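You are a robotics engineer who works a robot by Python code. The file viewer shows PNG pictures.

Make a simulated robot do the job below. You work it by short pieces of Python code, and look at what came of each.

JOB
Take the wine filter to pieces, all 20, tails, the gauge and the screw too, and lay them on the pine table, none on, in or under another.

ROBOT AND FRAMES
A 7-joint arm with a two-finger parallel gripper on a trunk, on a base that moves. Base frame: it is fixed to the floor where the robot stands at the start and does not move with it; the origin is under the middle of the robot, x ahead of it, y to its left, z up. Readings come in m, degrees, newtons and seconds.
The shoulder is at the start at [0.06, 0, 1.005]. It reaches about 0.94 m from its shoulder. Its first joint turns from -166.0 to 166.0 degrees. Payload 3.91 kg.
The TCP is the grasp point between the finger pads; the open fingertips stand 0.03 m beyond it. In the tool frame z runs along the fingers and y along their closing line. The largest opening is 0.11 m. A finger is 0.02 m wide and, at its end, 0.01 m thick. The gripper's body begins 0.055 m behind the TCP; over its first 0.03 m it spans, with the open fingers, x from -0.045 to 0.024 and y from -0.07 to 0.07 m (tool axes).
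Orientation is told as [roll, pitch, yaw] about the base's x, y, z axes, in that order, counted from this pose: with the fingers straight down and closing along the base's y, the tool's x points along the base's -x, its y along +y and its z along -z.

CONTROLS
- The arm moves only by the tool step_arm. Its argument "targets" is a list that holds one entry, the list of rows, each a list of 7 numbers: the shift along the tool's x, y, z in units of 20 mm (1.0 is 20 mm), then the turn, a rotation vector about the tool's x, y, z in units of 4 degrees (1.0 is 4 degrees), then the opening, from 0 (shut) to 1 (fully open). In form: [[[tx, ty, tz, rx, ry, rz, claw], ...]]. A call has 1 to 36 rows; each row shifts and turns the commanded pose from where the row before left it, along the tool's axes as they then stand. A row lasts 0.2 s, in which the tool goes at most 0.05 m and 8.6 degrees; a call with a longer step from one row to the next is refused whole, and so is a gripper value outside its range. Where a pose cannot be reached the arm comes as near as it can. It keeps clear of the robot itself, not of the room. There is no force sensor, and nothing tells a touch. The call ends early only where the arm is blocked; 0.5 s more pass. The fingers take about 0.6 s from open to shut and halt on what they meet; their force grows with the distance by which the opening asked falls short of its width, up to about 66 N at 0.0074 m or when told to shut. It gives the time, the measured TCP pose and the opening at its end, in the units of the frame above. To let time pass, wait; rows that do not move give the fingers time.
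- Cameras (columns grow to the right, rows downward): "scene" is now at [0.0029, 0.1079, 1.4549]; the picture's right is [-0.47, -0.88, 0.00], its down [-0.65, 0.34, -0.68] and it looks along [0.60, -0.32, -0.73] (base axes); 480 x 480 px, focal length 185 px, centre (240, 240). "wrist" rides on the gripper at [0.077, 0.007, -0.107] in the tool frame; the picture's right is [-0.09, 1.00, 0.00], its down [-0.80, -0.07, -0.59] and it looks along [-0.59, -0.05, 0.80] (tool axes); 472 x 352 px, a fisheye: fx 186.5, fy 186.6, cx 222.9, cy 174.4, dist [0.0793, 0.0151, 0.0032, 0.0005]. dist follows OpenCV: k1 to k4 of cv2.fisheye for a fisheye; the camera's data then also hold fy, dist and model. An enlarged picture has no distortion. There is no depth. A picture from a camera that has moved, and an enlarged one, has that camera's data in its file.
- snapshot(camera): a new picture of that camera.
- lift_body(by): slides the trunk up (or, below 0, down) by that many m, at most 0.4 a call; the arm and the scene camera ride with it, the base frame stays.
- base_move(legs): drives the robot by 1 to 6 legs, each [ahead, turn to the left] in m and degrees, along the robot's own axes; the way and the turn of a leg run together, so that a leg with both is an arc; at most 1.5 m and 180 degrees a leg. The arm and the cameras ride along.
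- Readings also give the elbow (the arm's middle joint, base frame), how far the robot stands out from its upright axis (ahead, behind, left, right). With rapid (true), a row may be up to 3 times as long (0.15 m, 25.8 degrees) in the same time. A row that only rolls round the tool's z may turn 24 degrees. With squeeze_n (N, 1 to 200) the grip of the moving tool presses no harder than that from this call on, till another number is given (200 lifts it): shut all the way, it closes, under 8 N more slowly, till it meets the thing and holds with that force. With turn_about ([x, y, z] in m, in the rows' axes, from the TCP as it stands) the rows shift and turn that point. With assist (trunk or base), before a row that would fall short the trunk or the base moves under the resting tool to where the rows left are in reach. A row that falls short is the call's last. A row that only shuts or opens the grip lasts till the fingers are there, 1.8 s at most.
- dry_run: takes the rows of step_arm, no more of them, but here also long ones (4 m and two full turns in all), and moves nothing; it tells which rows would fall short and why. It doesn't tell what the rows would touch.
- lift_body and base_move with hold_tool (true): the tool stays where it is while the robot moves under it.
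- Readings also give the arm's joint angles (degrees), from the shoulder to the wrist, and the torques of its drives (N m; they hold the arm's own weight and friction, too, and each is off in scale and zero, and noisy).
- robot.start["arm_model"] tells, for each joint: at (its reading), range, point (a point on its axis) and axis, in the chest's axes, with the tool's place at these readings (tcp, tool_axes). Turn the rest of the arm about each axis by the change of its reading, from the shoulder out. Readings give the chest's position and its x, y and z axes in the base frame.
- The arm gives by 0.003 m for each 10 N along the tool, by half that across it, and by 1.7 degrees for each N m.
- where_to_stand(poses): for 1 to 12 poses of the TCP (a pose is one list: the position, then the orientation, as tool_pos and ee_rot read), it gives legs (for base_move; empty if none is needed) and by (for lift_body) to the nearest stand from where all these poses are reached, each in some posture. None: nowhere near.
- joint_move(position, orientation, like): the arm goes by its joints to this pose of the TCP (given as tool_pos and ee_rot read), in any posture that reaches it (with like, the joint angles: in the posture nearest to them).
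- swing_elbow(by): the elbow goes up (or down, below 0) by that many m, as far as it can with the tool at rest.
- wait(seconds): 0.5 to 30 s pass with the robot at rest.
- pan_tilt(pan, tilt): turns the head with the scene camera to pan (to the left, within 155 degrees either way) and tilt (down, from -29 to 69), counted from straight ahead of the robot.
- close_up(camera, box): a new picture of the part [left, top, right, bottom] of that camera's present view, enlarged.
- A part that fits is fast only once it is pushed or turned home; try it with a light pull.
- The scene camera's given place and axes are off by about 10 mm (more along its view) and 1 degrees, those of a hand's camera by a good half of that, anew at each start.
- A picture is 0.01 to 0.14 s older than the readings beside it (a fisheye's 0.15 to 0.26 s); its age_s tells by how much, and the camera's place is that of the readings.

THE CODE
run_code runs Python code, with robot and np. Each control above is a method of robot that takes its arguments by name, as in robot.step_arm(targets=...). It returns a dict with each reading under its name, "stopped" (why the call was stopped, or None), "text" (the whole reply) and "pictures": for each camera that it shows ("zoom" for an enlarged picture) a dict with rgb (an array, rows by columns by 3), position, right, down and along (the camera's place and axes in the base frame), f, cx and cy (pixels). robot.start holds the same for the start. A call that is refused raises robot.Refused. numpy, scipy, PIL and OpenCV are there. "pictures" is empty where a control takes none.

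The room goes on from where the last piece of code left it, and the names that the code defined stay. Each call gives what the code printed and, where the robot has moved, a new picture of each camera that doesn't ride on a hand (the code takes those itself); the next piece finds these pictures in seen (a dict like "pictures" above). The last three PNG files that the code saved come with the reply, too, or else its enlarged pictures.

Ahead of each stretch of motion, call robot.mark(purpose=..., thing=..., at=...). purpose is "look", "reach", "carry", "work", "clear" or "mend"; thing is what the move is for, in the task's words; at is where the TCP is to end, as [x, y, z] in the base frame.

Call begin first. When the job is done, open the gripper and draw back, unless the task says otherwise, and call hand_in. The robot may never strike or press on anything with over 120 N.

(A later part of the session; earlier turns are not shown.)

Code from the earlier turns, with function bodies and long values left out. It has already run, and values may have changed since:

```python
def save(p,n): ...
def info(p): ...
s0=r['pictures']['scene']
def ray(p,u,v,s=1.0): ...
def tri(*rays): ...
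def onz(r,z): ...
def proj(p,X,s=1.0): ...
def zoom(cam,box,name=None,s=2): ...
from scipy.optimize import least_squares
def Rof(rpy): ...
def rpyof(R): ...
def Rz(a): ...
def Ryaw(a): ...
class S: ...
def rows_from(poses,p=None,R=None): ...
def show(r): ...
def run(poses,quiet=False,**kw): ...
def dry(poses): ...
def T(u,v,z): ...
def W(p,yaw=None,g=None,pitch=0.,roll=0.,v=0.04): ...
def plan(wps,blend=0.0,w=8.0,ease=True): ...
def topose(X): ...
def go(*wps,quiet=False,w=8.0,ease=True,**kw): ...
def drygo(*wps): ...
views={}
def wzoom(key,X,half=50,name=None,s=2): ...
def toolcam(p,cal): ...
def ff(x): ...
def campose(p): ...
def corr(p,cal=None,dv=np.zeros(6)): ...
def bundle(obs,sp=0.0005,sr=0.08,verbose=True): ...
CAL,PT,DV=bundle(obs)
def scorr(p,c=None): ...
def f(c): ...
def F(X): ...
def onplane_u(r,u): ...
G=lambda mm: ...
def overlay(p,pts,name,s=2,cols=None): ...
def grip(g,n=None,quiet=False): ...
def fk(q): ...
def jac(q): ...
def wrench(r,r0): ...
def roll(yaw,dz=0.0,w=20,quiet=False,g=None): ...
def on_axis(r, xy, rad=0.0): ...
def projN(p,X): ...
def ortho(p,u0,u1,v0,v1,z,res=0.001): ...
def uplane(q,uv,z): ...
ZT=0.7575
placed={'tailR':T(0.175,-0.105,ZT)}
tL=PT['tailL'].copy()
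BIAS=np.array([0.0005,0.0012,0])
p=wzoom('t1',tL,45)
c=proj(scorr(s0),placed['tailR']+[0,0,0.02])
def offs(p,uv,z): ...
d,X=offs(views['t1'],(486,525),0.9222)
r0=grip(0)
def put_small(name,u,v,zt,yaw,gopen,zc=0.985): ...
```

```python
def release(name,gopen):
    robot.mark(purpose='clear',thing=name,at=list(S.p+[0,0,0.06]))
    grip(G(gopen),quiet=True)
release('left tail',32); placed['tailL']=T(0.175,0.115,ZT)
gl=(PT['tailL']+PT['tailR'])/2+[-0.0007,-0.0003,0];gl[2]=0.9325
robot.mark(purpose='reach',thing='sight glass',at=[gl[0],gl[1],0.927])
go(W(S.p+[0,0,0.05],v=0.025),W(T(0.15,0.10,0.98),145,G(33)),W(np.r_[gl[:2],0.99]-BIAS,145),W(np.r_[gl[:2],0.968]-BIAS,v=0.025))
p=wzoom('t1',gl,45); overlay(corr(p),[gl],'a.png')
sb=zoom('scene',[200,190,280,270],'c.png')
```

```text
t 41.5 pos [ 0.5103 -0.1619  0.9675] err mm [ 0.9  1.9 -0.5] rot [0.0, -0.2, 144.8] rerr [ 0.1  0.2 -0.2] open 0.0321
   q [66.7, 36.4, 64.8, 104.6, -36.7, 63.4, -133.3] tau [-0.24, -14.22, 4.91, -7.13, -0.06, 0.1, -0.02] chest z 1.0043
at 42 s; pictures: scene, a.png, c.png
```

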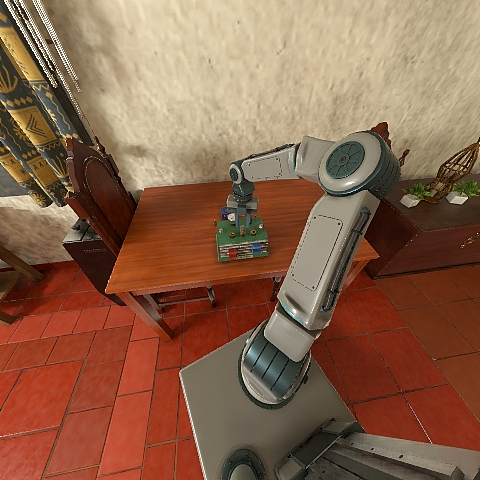

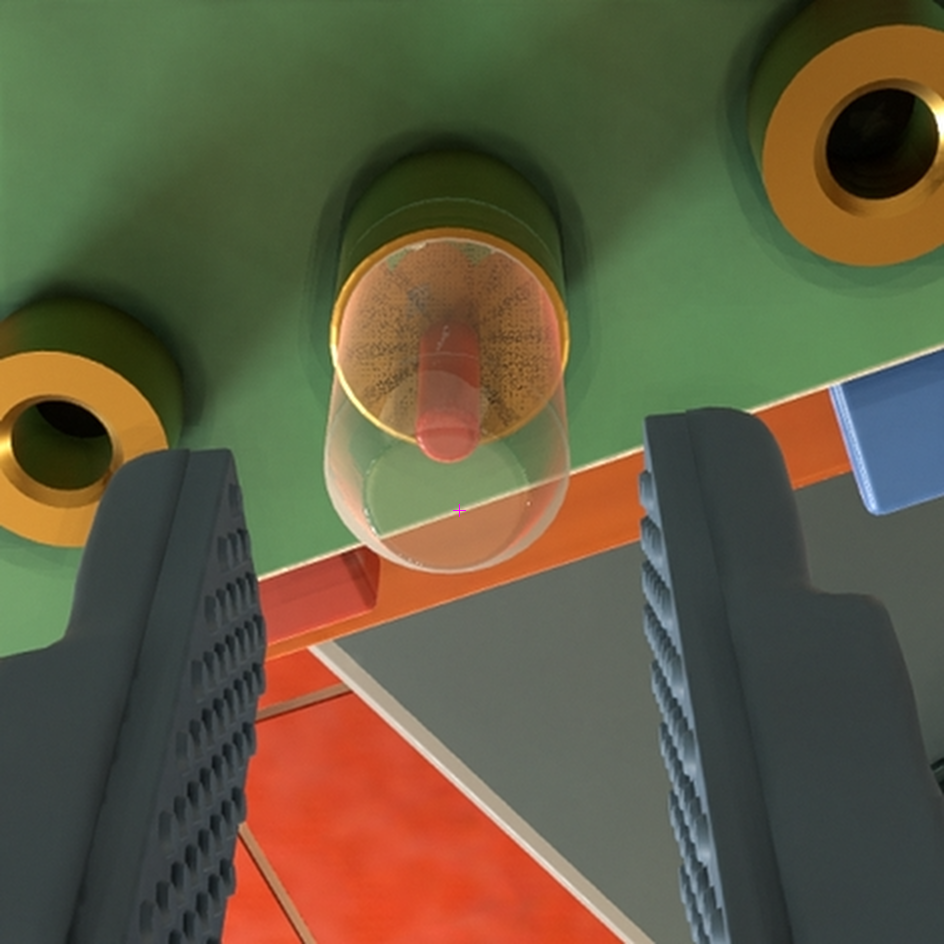

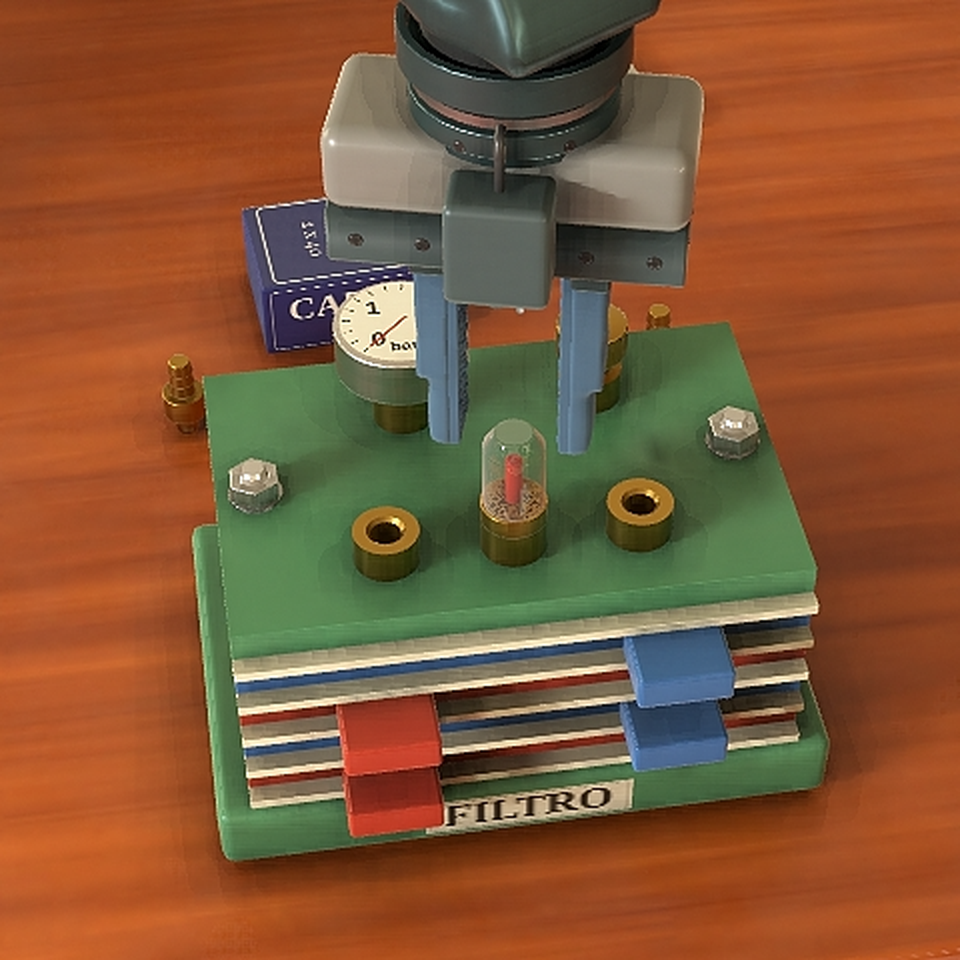

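```python
d,X=offs(views['t1'],(447,498),0.9325);print(d,X)
go(W(np.r_[S.p[:2]+d[:2],0.9272],v=0.02),quiet=True)
r0=grip(0,35)
wzoom('t3',gl,45,'a.png')
robot.mark(purpose='work',thing='sight glass',at=[S.p[0],S.p[1],0.95])
r=go(W(S.p+[0,0,0.005],v=0.004));print(wrench(r,r0))
sb=zoom('scene',[230,215,260,245],'c.png')
```

```text
[ 0.001  -0.0008  0.    ] [ 0.5115 -0.1626  0.9325]
t 43.5 pos [ 0.5122 -0.1644  0.9283] err mm [1.7 0.3 1.1] rot [0.1, -0.3, 144.8] rerr [ 0.1  0.3 -0.2] open 0.022
   q [64.3, 39.3, 61.1, 106.8, -40.2, 59.0, -131.0] tau [-0.15, -15.38, 5.19, -6.38, -0.08, 0.01, -0.04] chest z 1.0043 
t 44.6 pos [ 0.5105 -0.1624  0.9321] err mm [ 0.   2.3 -0.1] rot [0.1, -0.3, 144.8] rerr [ 0.1  0.3 -0.2] open 0.0229
   q [64.6, 38.9, 61.5, 106.5, -39.7, 59.6, -131.5] tau [0.53, -15.86, 5.58, -6.73, 0.07, 0.1, -0.09] chest z 1.0043 
[-1.1898 -0.5433  2.3984  0.2656 -0.1061  0.0451]
at 45 s; pictures: scene, a.png, c.png
```

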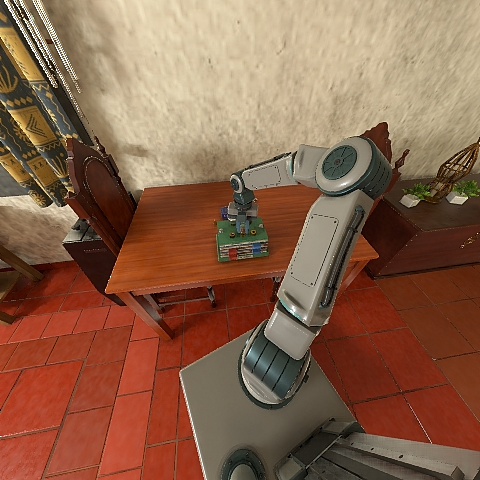

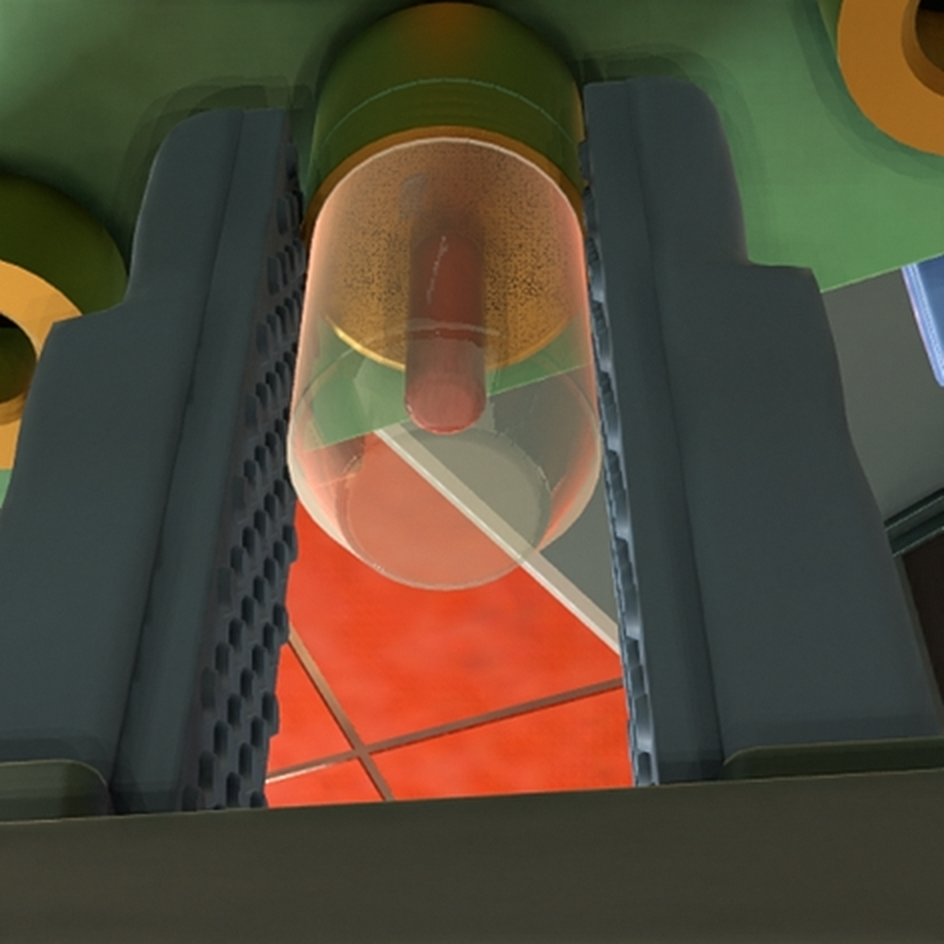

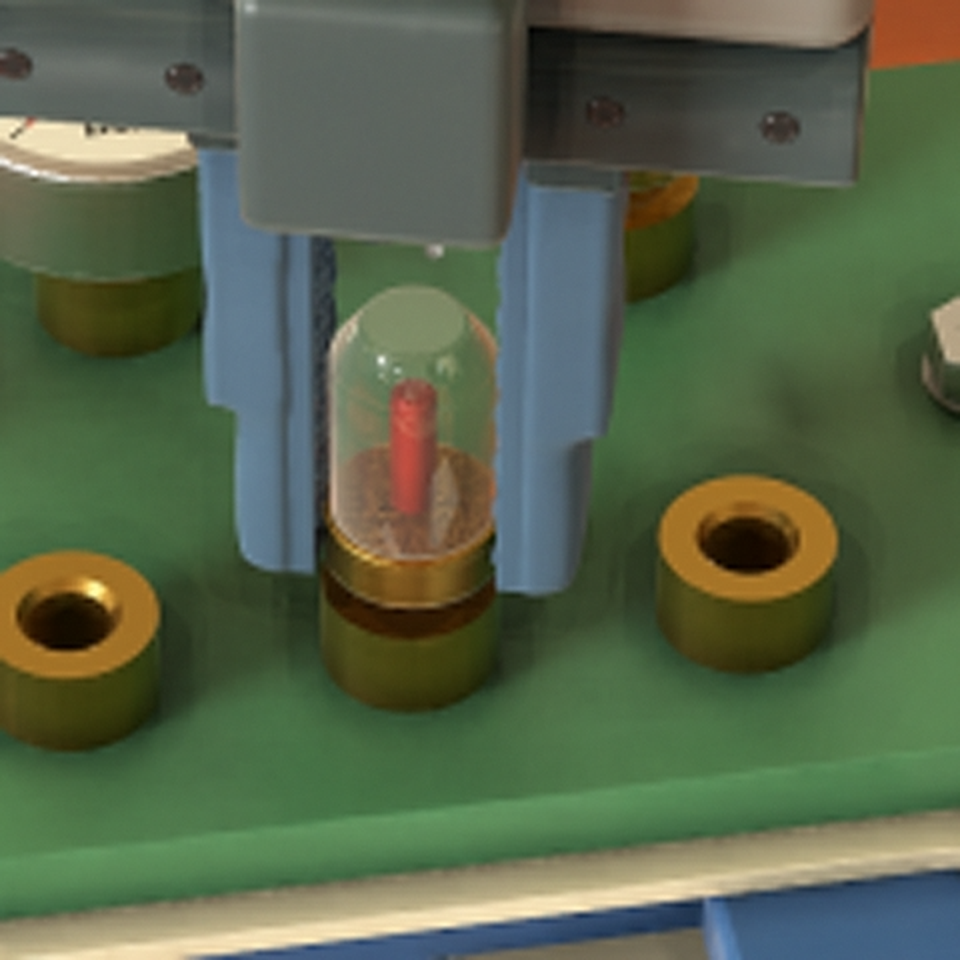

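```python
robot.mark(purpose='carry',thing='sight glass',at=list(T(0.175,0.0,0.803)))
r=go(W(S.p+[0,0,0.012],v=0.01),W([S.p[0],S.p[1],0.988],v=0.03))
sb=zoom('scene',[230,205,260,235],'c.png')
wzoom('t4',S.p+[0,0,-0.04],60,'b.png')
```

```text
t 45.8 pos [ 0.5104 -0.1635  0.9886] err mm [-0.1  1.2  0.6] rot [0.0, -0.2, 144.8] rerr [ 0.1  0.2 -0.2] open 0.0229
   q [67.8, 35.3, 66.6, 102.8, -35.3, 66.1, -134.6] tau [-0.01, -14.06, 4.75, -7.41, -0.06, 0.12, -0.01] chest z 1.0043
at 46 s; pictures: scene, c.png, b.png
```

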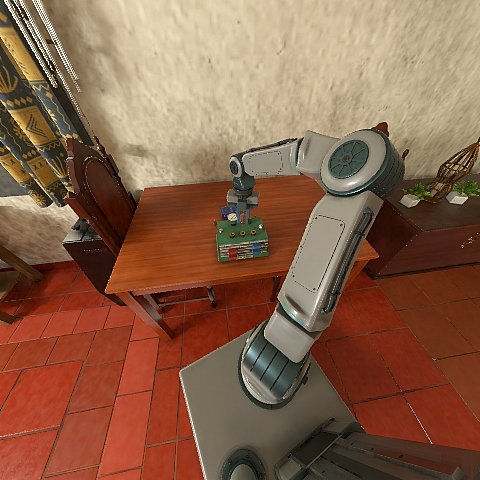

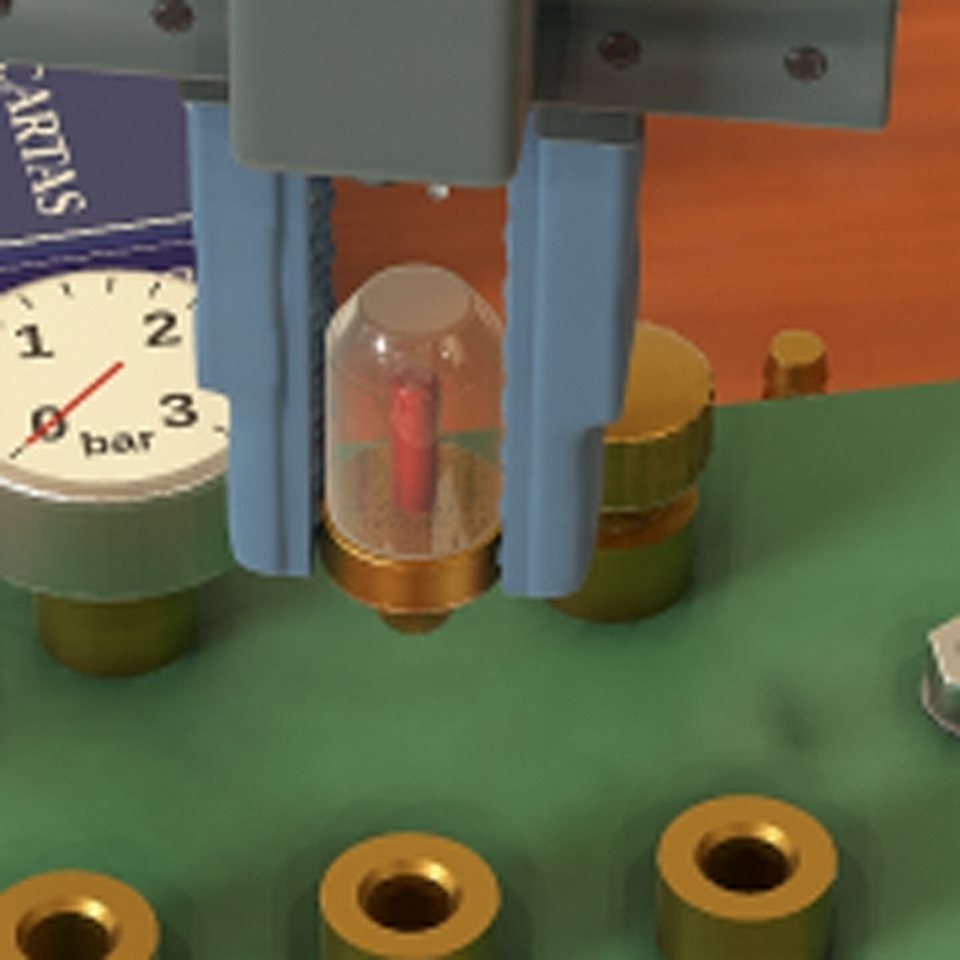

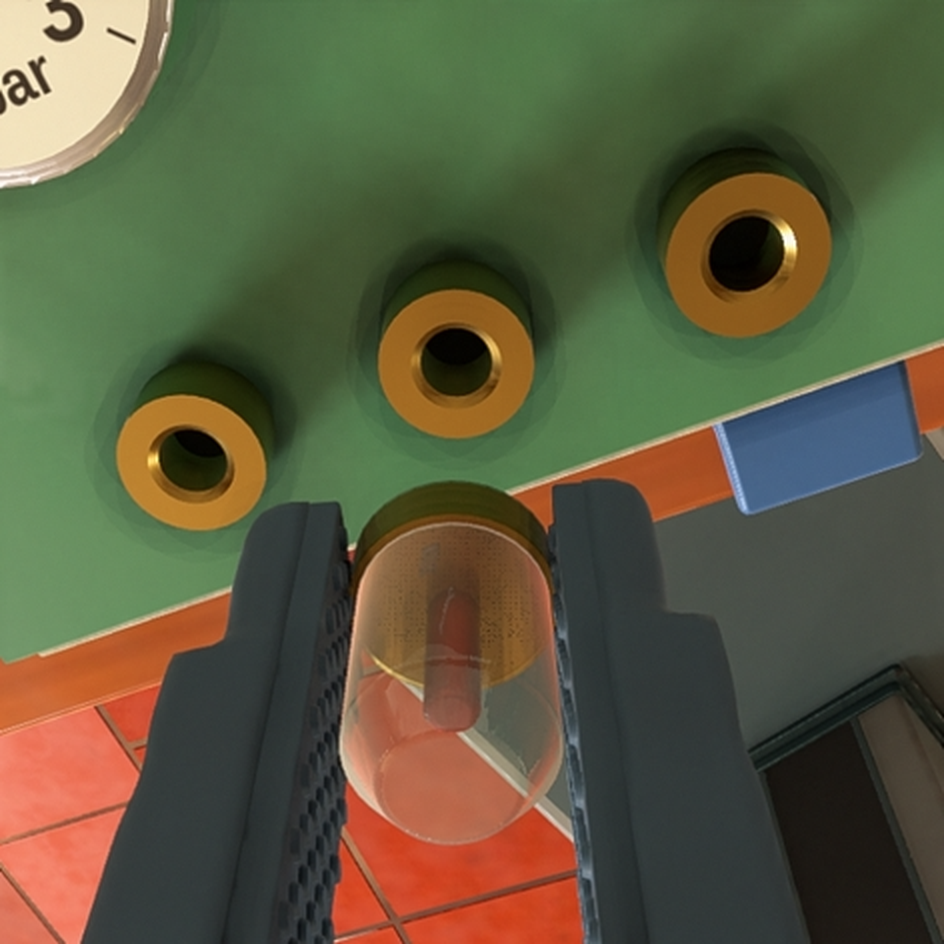

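```python
def put_small(name,u,v,zt,yaw,zc=0.985,lift=True):
    robot.mark(purpose='carry',thing=name,at=list(T(u,v,zt)))
    p0=S.p.copy()
    pre=[W(p0+[0,0,0.012],v=0.01),W([p0[0],p0[1],zc],v=0.03)] if lift else []
    r0=go(*pre,W(T(u-0.025,v,zc-0.005),yaw),W(T(u,v,0.91)),W(T(u,v,zt+0.016)),W(T(u,v,zt+0.005),v=0.008),quiet=True)
    for i in range(6):
        r=go(W(T(u,v,zt-0.001-0.002*i),v=0.005),quiet=True)
        ez=r['tool_pos'][2]-S.p[2]-(r0['tool_pos'][2]-zt-0.005);fz=wrench(r,r0)[2]
        print('z',S.p[2],'meas',r['tool_pos'][2],'ez',round(ez*1000,1),'fz',round(fz,1))
        if fz<-2.0 or ez>0.0018: placed[name]=T(u,v,ZT); return True
    return False
ok=put_small('sight glass',0.175,0.005,0.803,150,lift=False)
ga=T(0.0375,0.0325,0.923)
if ok:
    release('sight glass',36)
    robot.mark(purpose='reach',thing='gauge',at=[ga[0],ga[1],0.935])
    go(W(S.p+[0,0,0.06],v=0.025),W(T(0.15,0.01,0.975),145,G(50)),W(np.r_[ga[:2],0.985]-BIAS,145,G(62)),W(np.r_[ga[:2],0.965]-BIAS,v=0.025))
    p=wzoom('t1',ga,55); overlay(corr(p),[ga],'a.png')
    wzoom('t2',placed['sight glass']+[0,0,0.02],60,'b.png')
```

```text
z 0.802 meas 0.8023 ez 1.2 fz -0.2
z 0.8 meas 0.8022 ez 3.1 fz -5.5
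t 53.3 pos [ 0.595  -0.1575  0.9652] err mm [0.8 0.6 0.2] rot [0.0, 0.0, 144.9] rerr [ 0.   0.  -0.1] open 0.0645
   q [53.3, 45.9, 60.0, 87.3, -41.0, 70.8, -132.1] tau [-0.03, -18.33, 5.86, -6.96, -0.01, 0.11, -0.09] chest z 1.0051
at 53 s; pictures: scene, a.png, b.png
```

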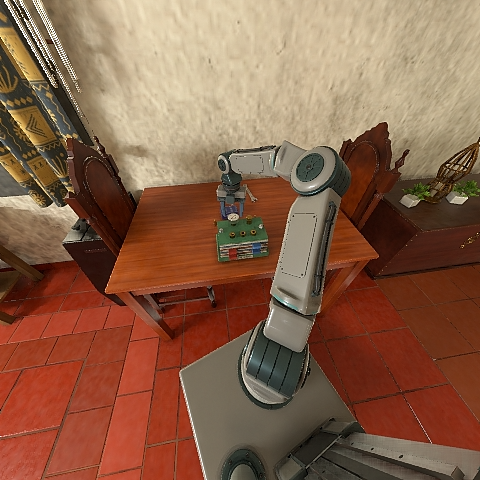

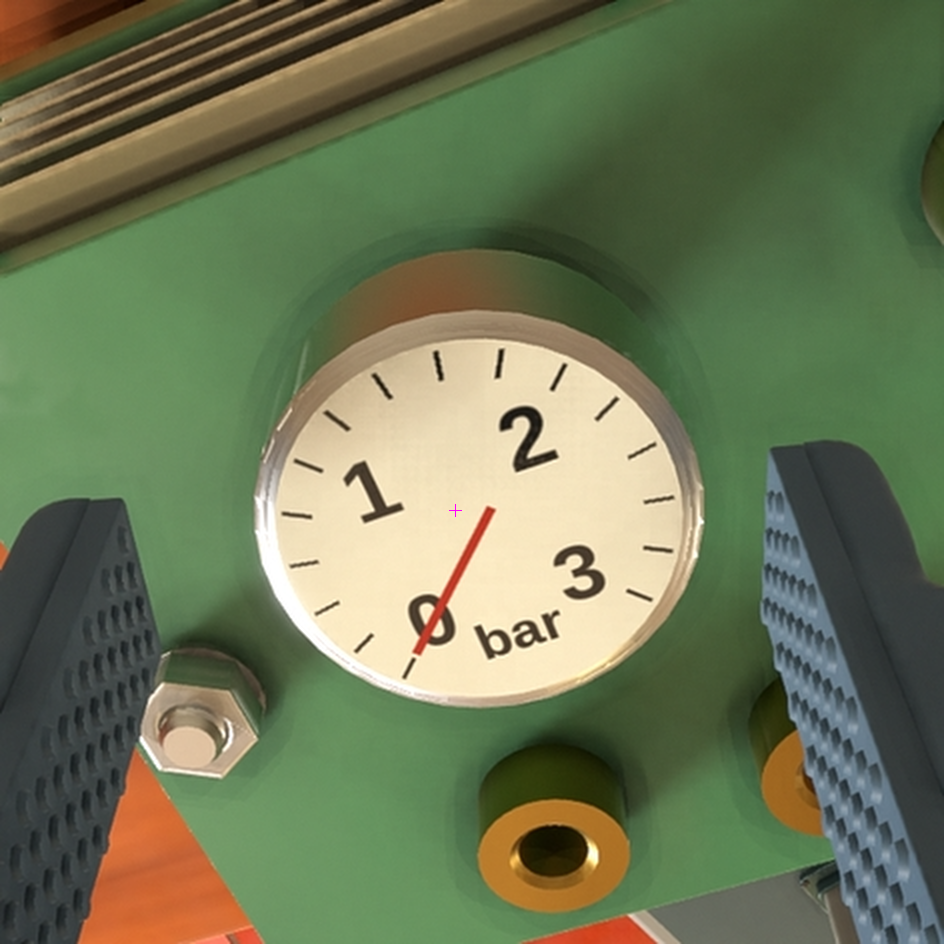

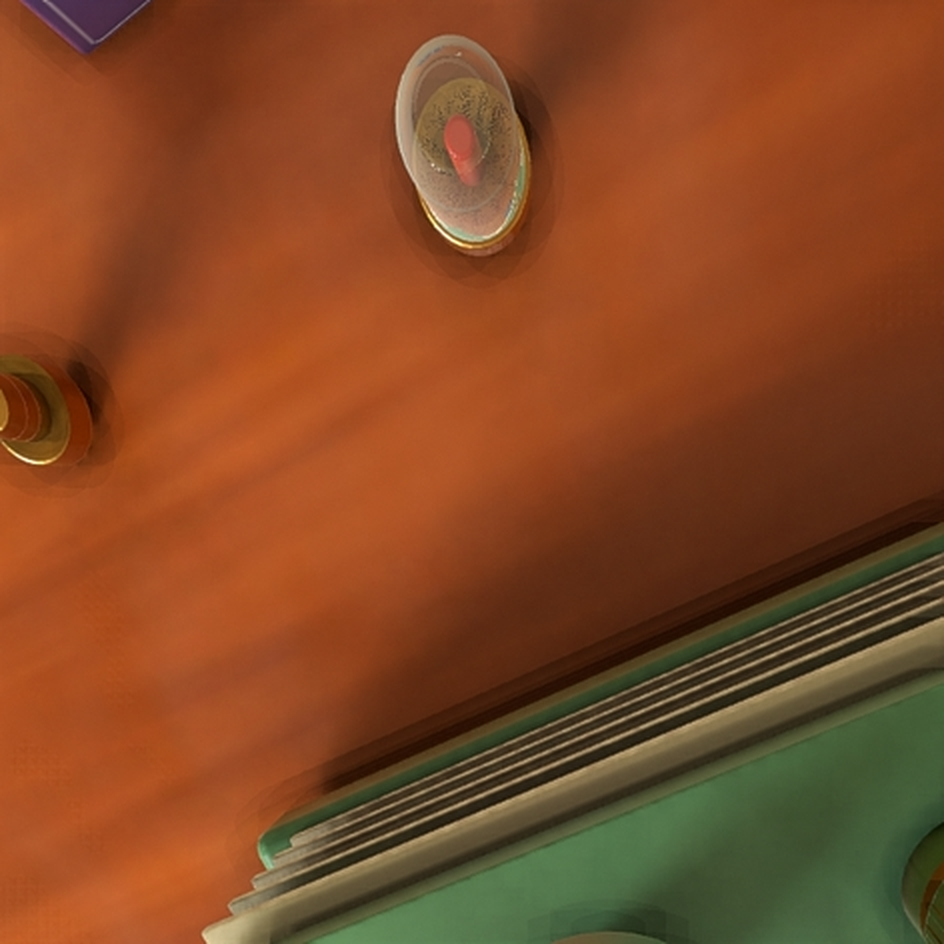

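```python
def circ(p,uvs,z):
    q=corr(p);P=np.array([onz(ray(q,*uv,2),z)[:2] for uv in uvs])
    s=least_squares(lambda x:np.linalg.norm(P-x[:2],axis=1)-x[2],np.r_[P.mean(0),0.01],x_scale=0.001)
    tp,_=campose(p);tp=0.5*(tp+p['tp'])
    return s.x[:2]-tp[:2],s.x
d,c=circ(views['t1'],[(274,515),(684,510),(475,338),(480,697)],0.9245);print(d,c,F(np.r_[c[:2],0]))
go(W(np.r_[S.p[:2]+d[:2],0.935],v=0.02),quiet=True)
r0=grip(0,35)
robot.mark(purpose='work',thing='gauge',at=[S.p[0],S.p[1],0.95])
r=go(W(S.p+[0,0,0.005],v=0.004));print(wrench(r,r0))
sb=zoom('scene',[220,203,250,233],'c.png')
```

```text
[-0.0037 -0.0006] [ 0.5915 -0.1576  0.0227] [0.0347 0.0308 0.    ]
t 55.3 pos [ 0.5901 -0.1565  0.9342] err mm [-0.4  2.2 -0.8] rot [0.1, 0.0, 144.9] rerr [-0.1  0.1 -0.1] open 0.0491
   q [53.3, 47.2, 58.4, 90.3, -42.6, 67.1, -130.8] tau [0.23, -18.97, 5.86, -6.34, -0.01, -0.03, -0.05] chest z 1.0051 
t 56.1 pos [ 0.5901 -0.1565  0.9343] err mm [-0.4  2.2 -5.7] rot [0.1, 0.0, 144.9] rerr [-0.1  0.1 -0.1] open 0.0491
   q [53.4, 47.0, 58.4, 90.4, -42.5, 67.1, -130.9] tau [0.84, -25.07, 8.76, -10.25, -0.14, -0.29, -0.05] chest z 1.0061 
[ 0.9362 -1.2419 13.2987  0.1604 -0.085  -0.0025]
at 56 s; pictures: scene, c.png
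```

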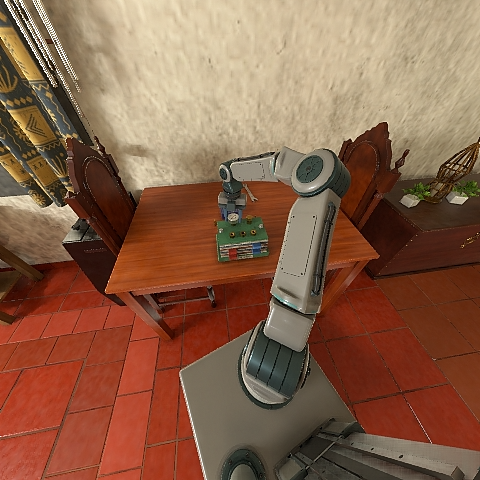

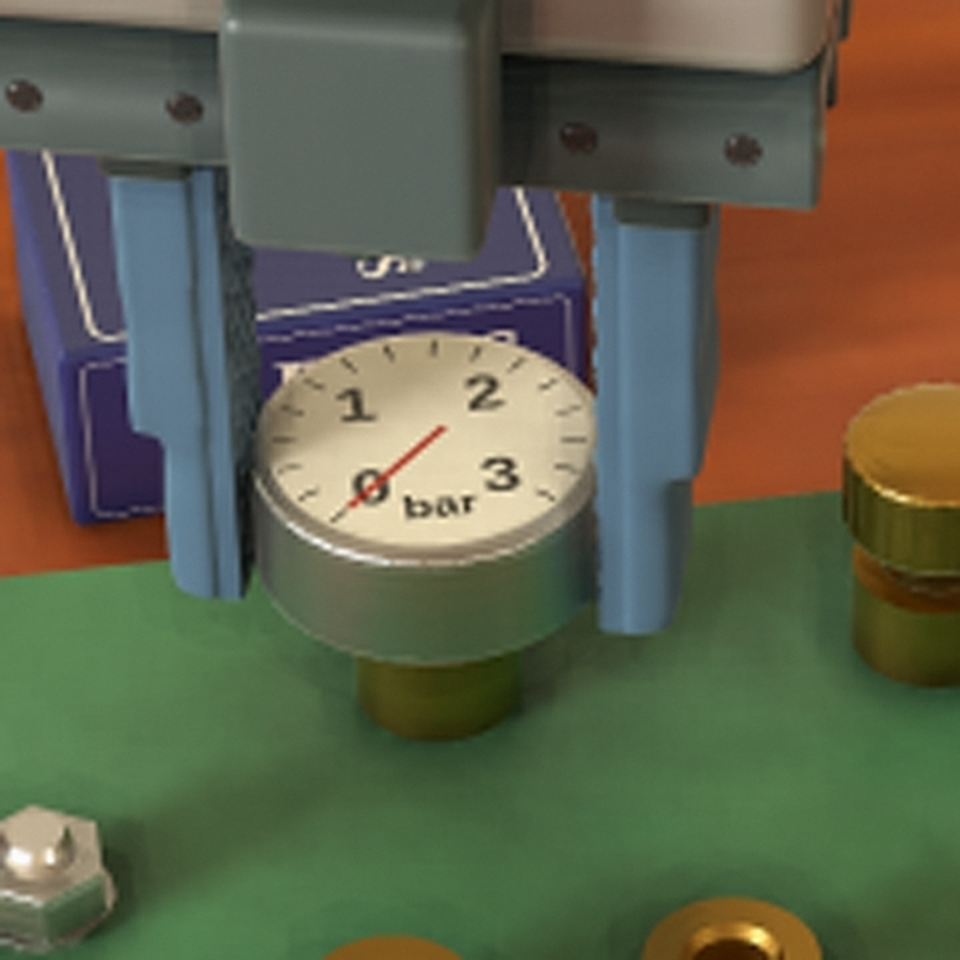

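```python
r=go(W([S.p[0],S.p[1],0.9355],v=0.005),W([S.p[0],S.p[1],0.9355],175),w=6);print(wrench(r,r0))
sb=zoom('scene',[212,205,274,267],'c.png')
```

```text
t 57.8 pos [ 0.5895 -0.1572  0.9335] err mm [-1.   1.5 -2. ] rot [-0.2, -0.2, 174.6] rerr [ 0.2  0.2 -0.4] open 0.0491
   q [55.4, 50.2, 63.5, 90.1, -46.9, 69.9, -157.7] tau [-0.52, -21.07, 8.61, -9.08, -0.59, -1.35, -0.04] chest z 1.005 
[ 6.441  -0.0473  4.8399 -0.169  -0.1166 -0.0047]
at 58 s; pictures: scene, c.png
```

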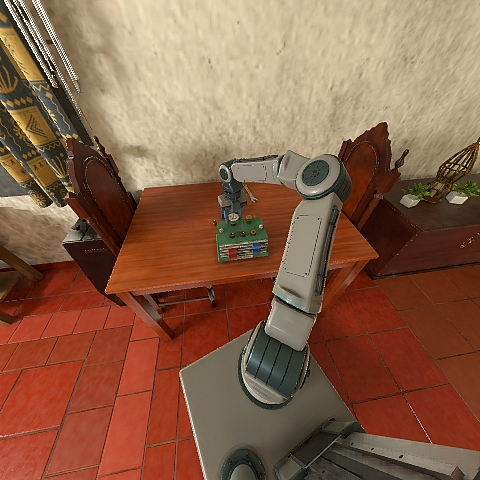

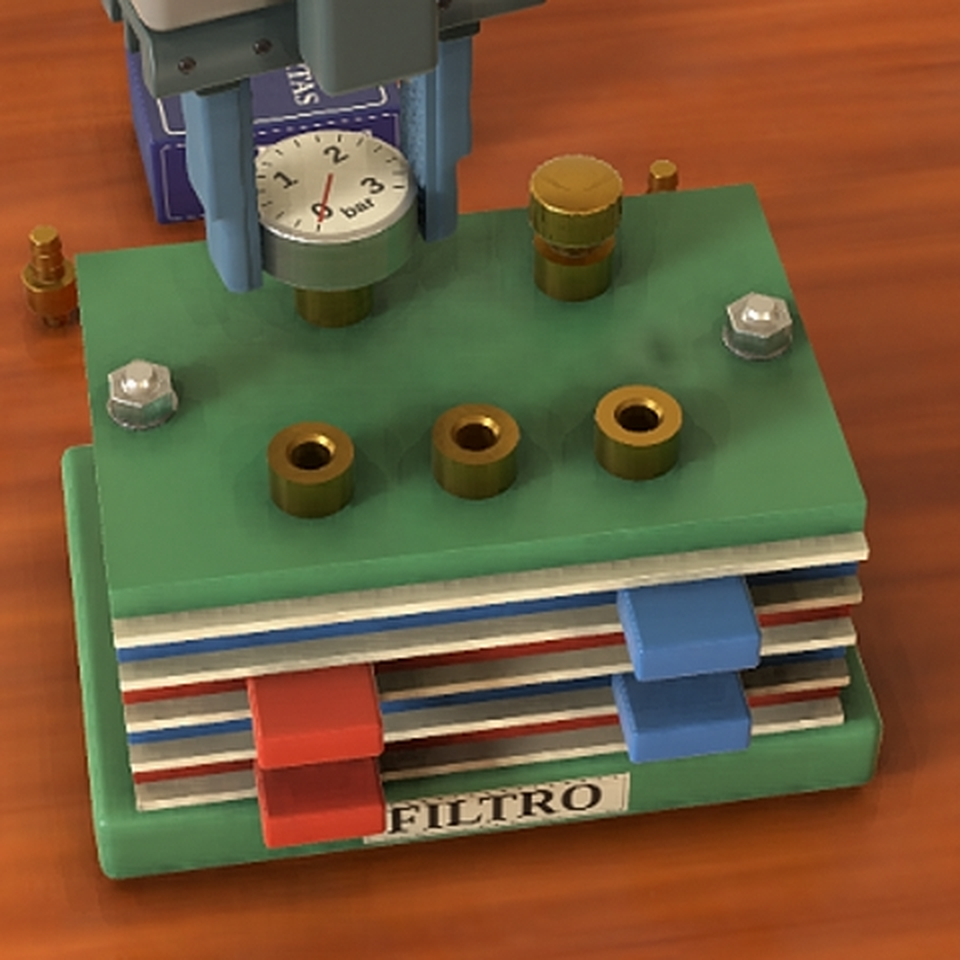

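```python
def rewind(yaw,gopen,p=None):
    grip(G(gopen),quiet=True)
    return go(W(S.p if p is None else p,yaw),w=22)
rewind(-185,60,S.p+[-0.0007,0,-0.0005])
p=wzoom('t1',ga,55,'a.png')
r0=grip(0,35)
r=go(W(S.p+[0,0,0.002],170),w=15);print(wrench(r,r0))
sb=zoom('scene',[220,203,250,233],'c.png')
```

```text
t 62.5 pos [ 0.59   -0.1575  0.9353] err mm [0.2 1.2 0.3] rot [0.0, 0.0, 174.8] rerr [ 0.   0.  -0.2] open 0.0596
   q [5.2, 34.3, -16.3, 90.0, 10.8, 57.2, 160.5] tau [0.05, -19.46, -0.75, -7.61, 0.09, -0.05, -0.05] chest z 1.0048 
t 63.4 pos [ 0.5902 -0.158   0.9358] err mm [0.4 0.7 0.8] rot [0.0, -0.1, 174.8] rerr [ 0.   0.1 -0.2] open 0.0489
   q [5.2, 34.4, -16.3, 89.9, 10.8, 57.4, 160.5] tau [-1.58, -19.08, -0.2, -8.46, 0.37, 0.04, 0.0] chest z 1.0048 
t 69.0 pos [ 0.5904 -0.158   0.9358] err mm [ 0.6  0.7 -1.2] rot [0.1, -0.2, 170.1] rerr [-0.1  0.2  0.1] open 0.0489
   q [55.1, 49.8, 63.0, 89.8, -46.3, 70.0, -153.6] tau [-0.96, -19.95, 8.23, -7.2, 0.05, -0.54, -0.09] chest z 1.0053 
[-3.2508  4.3123  8.1632 -0.7849 -1.2323  0.1286]
at 69 s; pictures: scene, a.png, c.png
```

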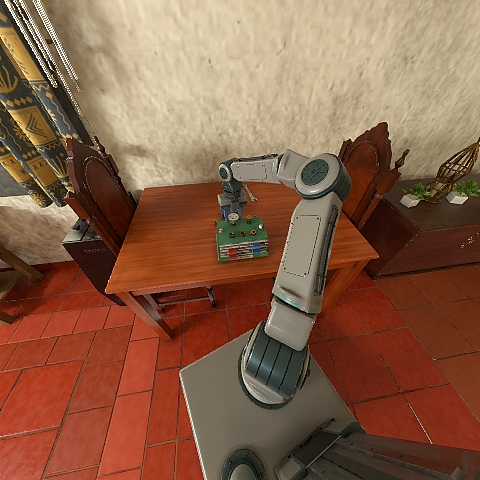

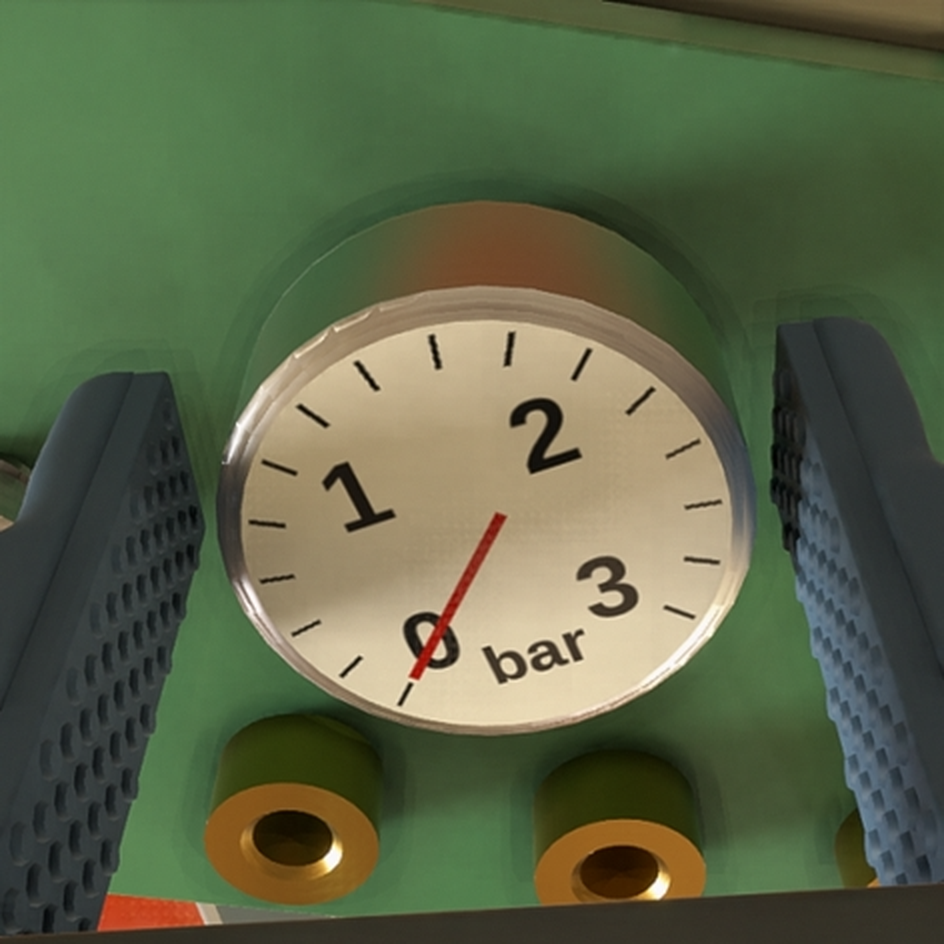

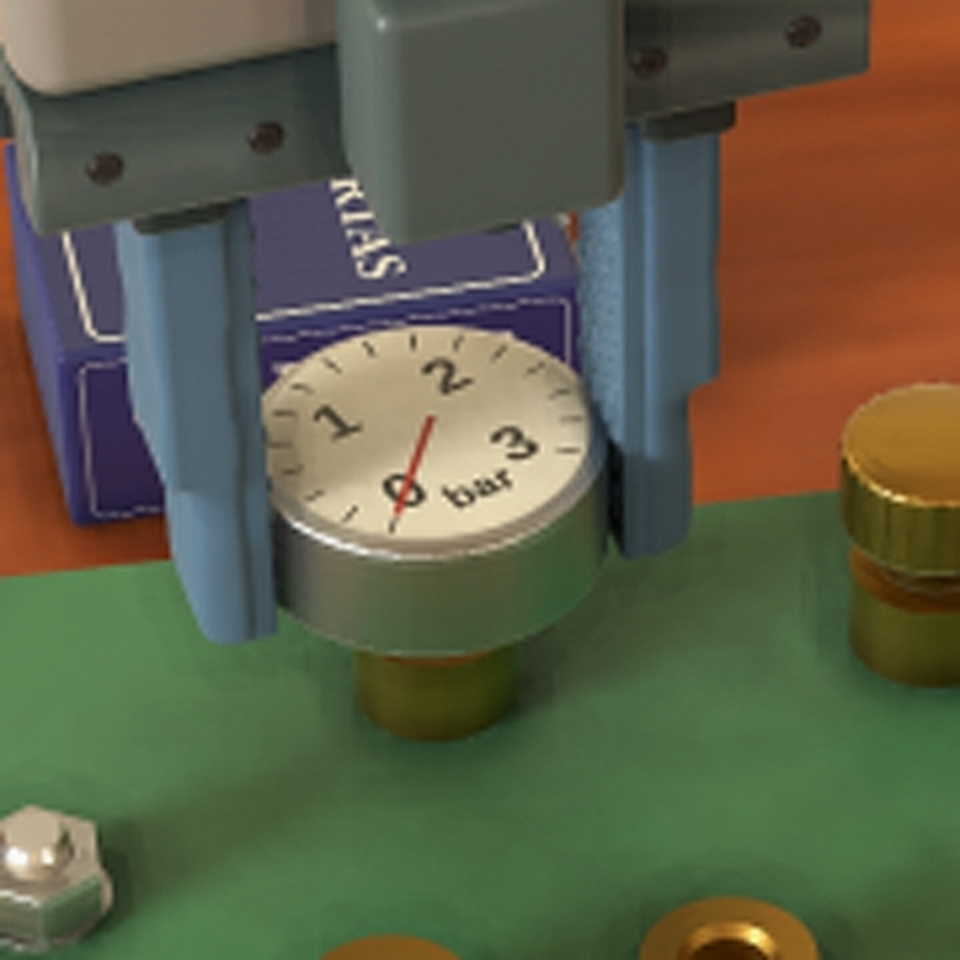

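```python
def stroke(xy,zg,gopen,n,y0=-185,y1=170,lift=0.0045,w=18):
    rewind(y0,gopen,np.r_[xy,zg])
    r0=grip(0,n,quiet=True)
    r=go(W(S.p+[0,0,lift*0.4],y0+(y1-y0)*0.75),W(S.p+[0,0,lift],y1),w=w)
    rise=r['tool_pos'][2]-r0['tool_pos'][2]
    print('   >> opening',r0['opening'],'rise mm',round(rise*1000,1),'of',lift*1000)
    return rise
gxy=S.p[:2].copy()+[0,-0.0003]
rise=stroke(gxy,0.9365,58,35)
sb=zoom('scene',[220,203,250,233],'c.png')
```

```text
t 73.8 pos [ 0.5914 -0.1578  0.9384] err mm [1.6 1.2 1.9] rot [-0.3, 0.0, 174.7] rerr [ 0.3 -0.  -0.3] open 0.0577
   q [5.7, 34.2, -15.8, 89.7, 10.7, 57.8, 160.6] tau [0.15, -19.38, -1.11, -8.15, -0.1, 0.02, -0.1] chest z 1.0047 
t 79.2 pos [ 0.5899 -0.1584  0.9379] err mm [ 0.1  0.6 -3.1] rot [-0.2, -0.1, 170.0] rerr [ 0.2  0.1 -0. ] open 0.0482
   q [55.5, 49.9, 63.6, 89.9, -46.5, 70.1, -153.5] tau [0.26, -22.14, 8.91, -9.16, -0.13, -0.23, -0.07] chest z 1.0053 
   >> opening 0.0482 rise mm 1.2 of 4.5
at 79 s; pictures: scene, c.png
```

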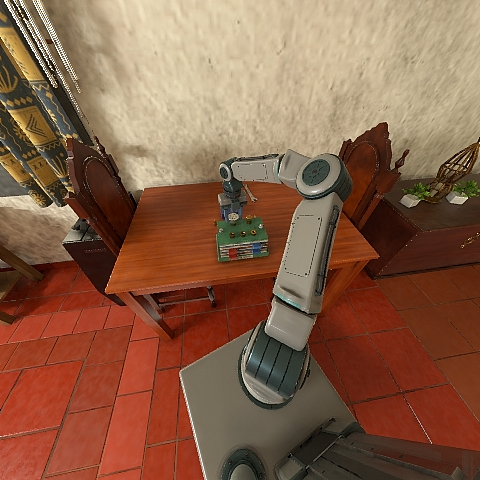

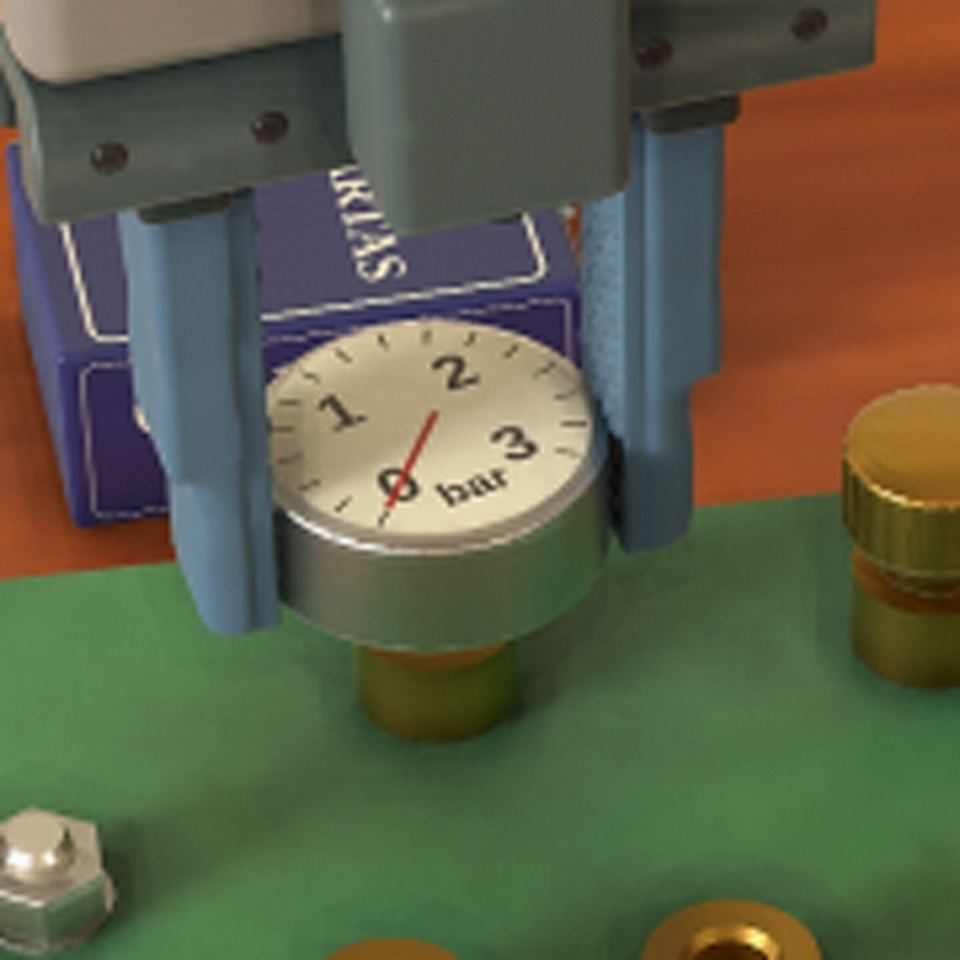

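```python
zg=0.9378
for i in range(2):
    rise=stroke(gxy,zg,58,35)
    if rise>0.003: break
    zg+=0.0013
sb=zoom('scene',[220,203,250,233],'c.png')
```

```text
t 83.8 pos [ 0.591  -0.1563  0.9381] err mm [1.2 2.7 0.3] rot [-0.2, 0.0, 174.9] rerr [ 0.2 -0.  -0.1] open 0.0585
   q [5.2, 34.2, -16.4, 89.7, 11.1, 57.8, 160.2] tau [0.49, -19.69, -0.96, -7.53, -0.09, -0.07, -0.07] chest z 1.0048 
t 89.2 pos [ 0.5908 -0.158   0.9397] err mm [ 1.   1.  -2.6] rot [-0.3, 0.0, 170.0] rerr [ 0.3 -0.1  0. ] open 0.0487
   q [55.5, 49.7, 63.6, 89.7, -46.3, 70.3, -153.6] tau [-0.43, -22.08, 9.34, -8.71, -0.05, -0.47, -0.05] chest z 1.0048 
   >> opening 0.0487 rise mm 1.3 of 4.5
t 93.7 pos [ 0.5896 -0.1584  0.939 ] err mm [-0.2  0.6 -0.1] rot [-0.2, -0.1, 174.9] rerr [ 0.2  0.1 -0.1] open 0.0576
   q [5.8, 34.0, -15.6, 89.7, 10.4, 57.8, 160.7] tau [0.14, -19.38, -0.92, -8.18, -0.09, 0.05, -0.1] chest z 1.0055 
t 99.3 pos [ 0.5922 -0.1582  0.9423] err mm [ 2.4  0.8 -1.3] rot [-0.1, -0.1, 170.0] rerr [ 0.1  0.1 -0. ] open 0.0488
   q [55.4, 49.6, 63.7, 89.4, -46.2, 70.8, -153.7] tau [0.16, -18.93, 6.46, -6.02, 0.02, -0.06, 0.0] chest z 1.0057 
   >> opening 0.0488 rise mm 3.4 of 4.5
at 99 s; pictures: scene, c.png
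```

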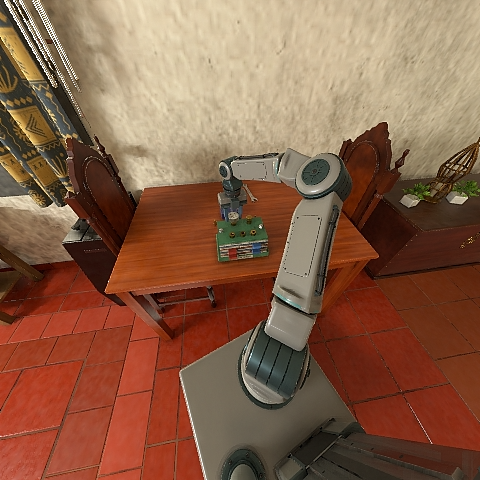

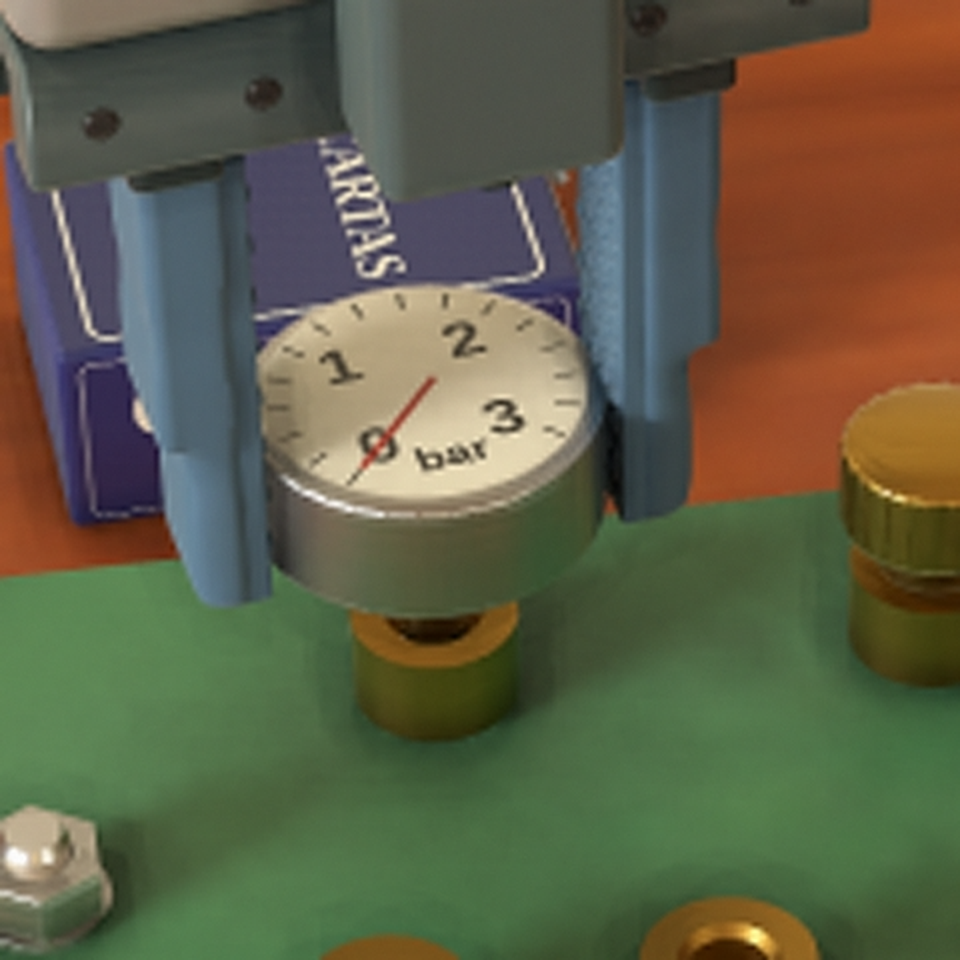

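```python
robot.mark(purpose='carry',thing='gauge',at=list(T(0.145,-0.05,0.805)))
r0=S.last
r=go(W(S.p+[0,0,0.006],v=0.006));print(wrench(r,r0))
if r['tool_pos'][2]>S.p[2]-0.003:
    r=go(W([S.p[0],S.p[1],0.985],160,v=0.025))
    sb=zoom('scene',[220,198,250,228],'c.png')
```

```text
t 100.2 pos [ 0.5906 -0.1584  0.9478] err mm [ 0.8  0.6 -1.8] rot [-0.1, -0.2, 169.9] rerr [ 0.1  0.2 -0.1] open 0.0488
   q [55.5, 49.1, 64.0, 89.1, -45.7, 71.3, -153.8] tau [-0.28, -19.78, 6.72, -6.63, 0.07, 0.1, -0.01] chest z 1.0056 
[ 0.1717  0.2332  2.0713 -0.0425  0.1889  0.0092]
t 101.3 pos [ 0.591  -0.1573  0.9843] err mm [ 1.2  1.7 -0.7] rot [-0.2, 0.0, 160.0] rerr [ 0.2 -0.1 -0. ] open 0.0488
   q [55.2, 45.6, 63.7, 86.7, -41.7, 74.0, -146.7] tau [0.3, -18.29, 6.36, -6.9, -0.02, 0.04, -0.09] chest z 1.0056
at 101 s; pictures: scene, c.png
```

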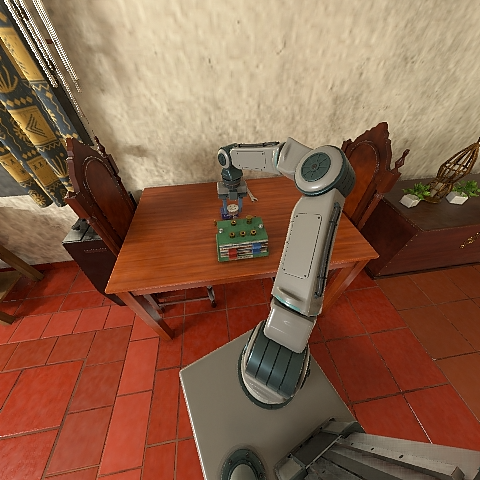

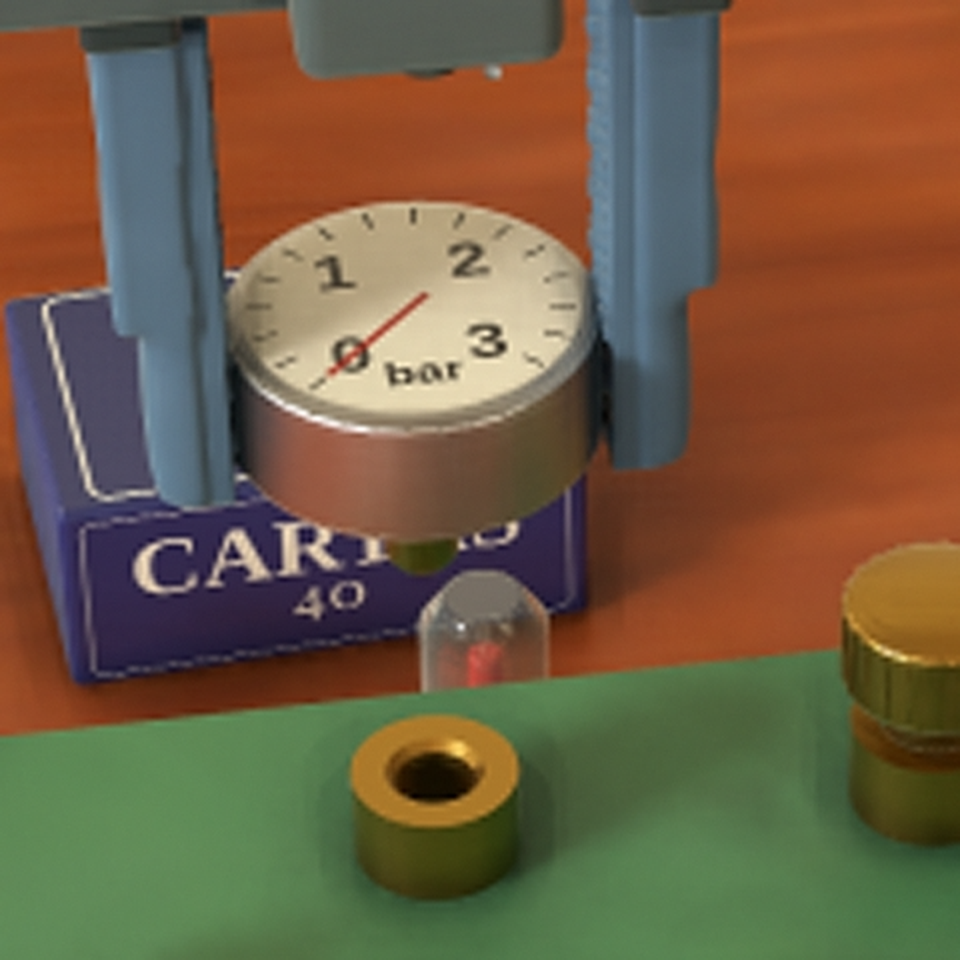

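```python
X=on_axis(ray(scorr(sb),421,574,2),S.last['tool_pos'][:2],0.0045);dz=S.last['tool_pos'][2]-X[2];print(X,dz)
zt_=ZT+dz+0.0005
ok=put_small('gauge',0.148,-0.05,zt_,160,lift=False)
sc=PT['screw'].copy()
if ok:
    release('gauge',60)
    robot.mark(purpose='reach',thing='screw',at=[sc[0],sc[1],0.93])
    go(W(S.p+[0,0,0.05],v=0.025),W(T(0.135,-0.05,0.97),150,G(45)),quiet=True)
    wzoom('t2',placed['gauge']+[0,0,0.02],60,'b.png')
```

```text
[ 0.5869 -0.1555  0.9333] 0.05098516661721564
z 0.8079851666172155 meas 0.8095 ez 2.4 fz -7.5
at 107 s; pictures: scene, b.png
```

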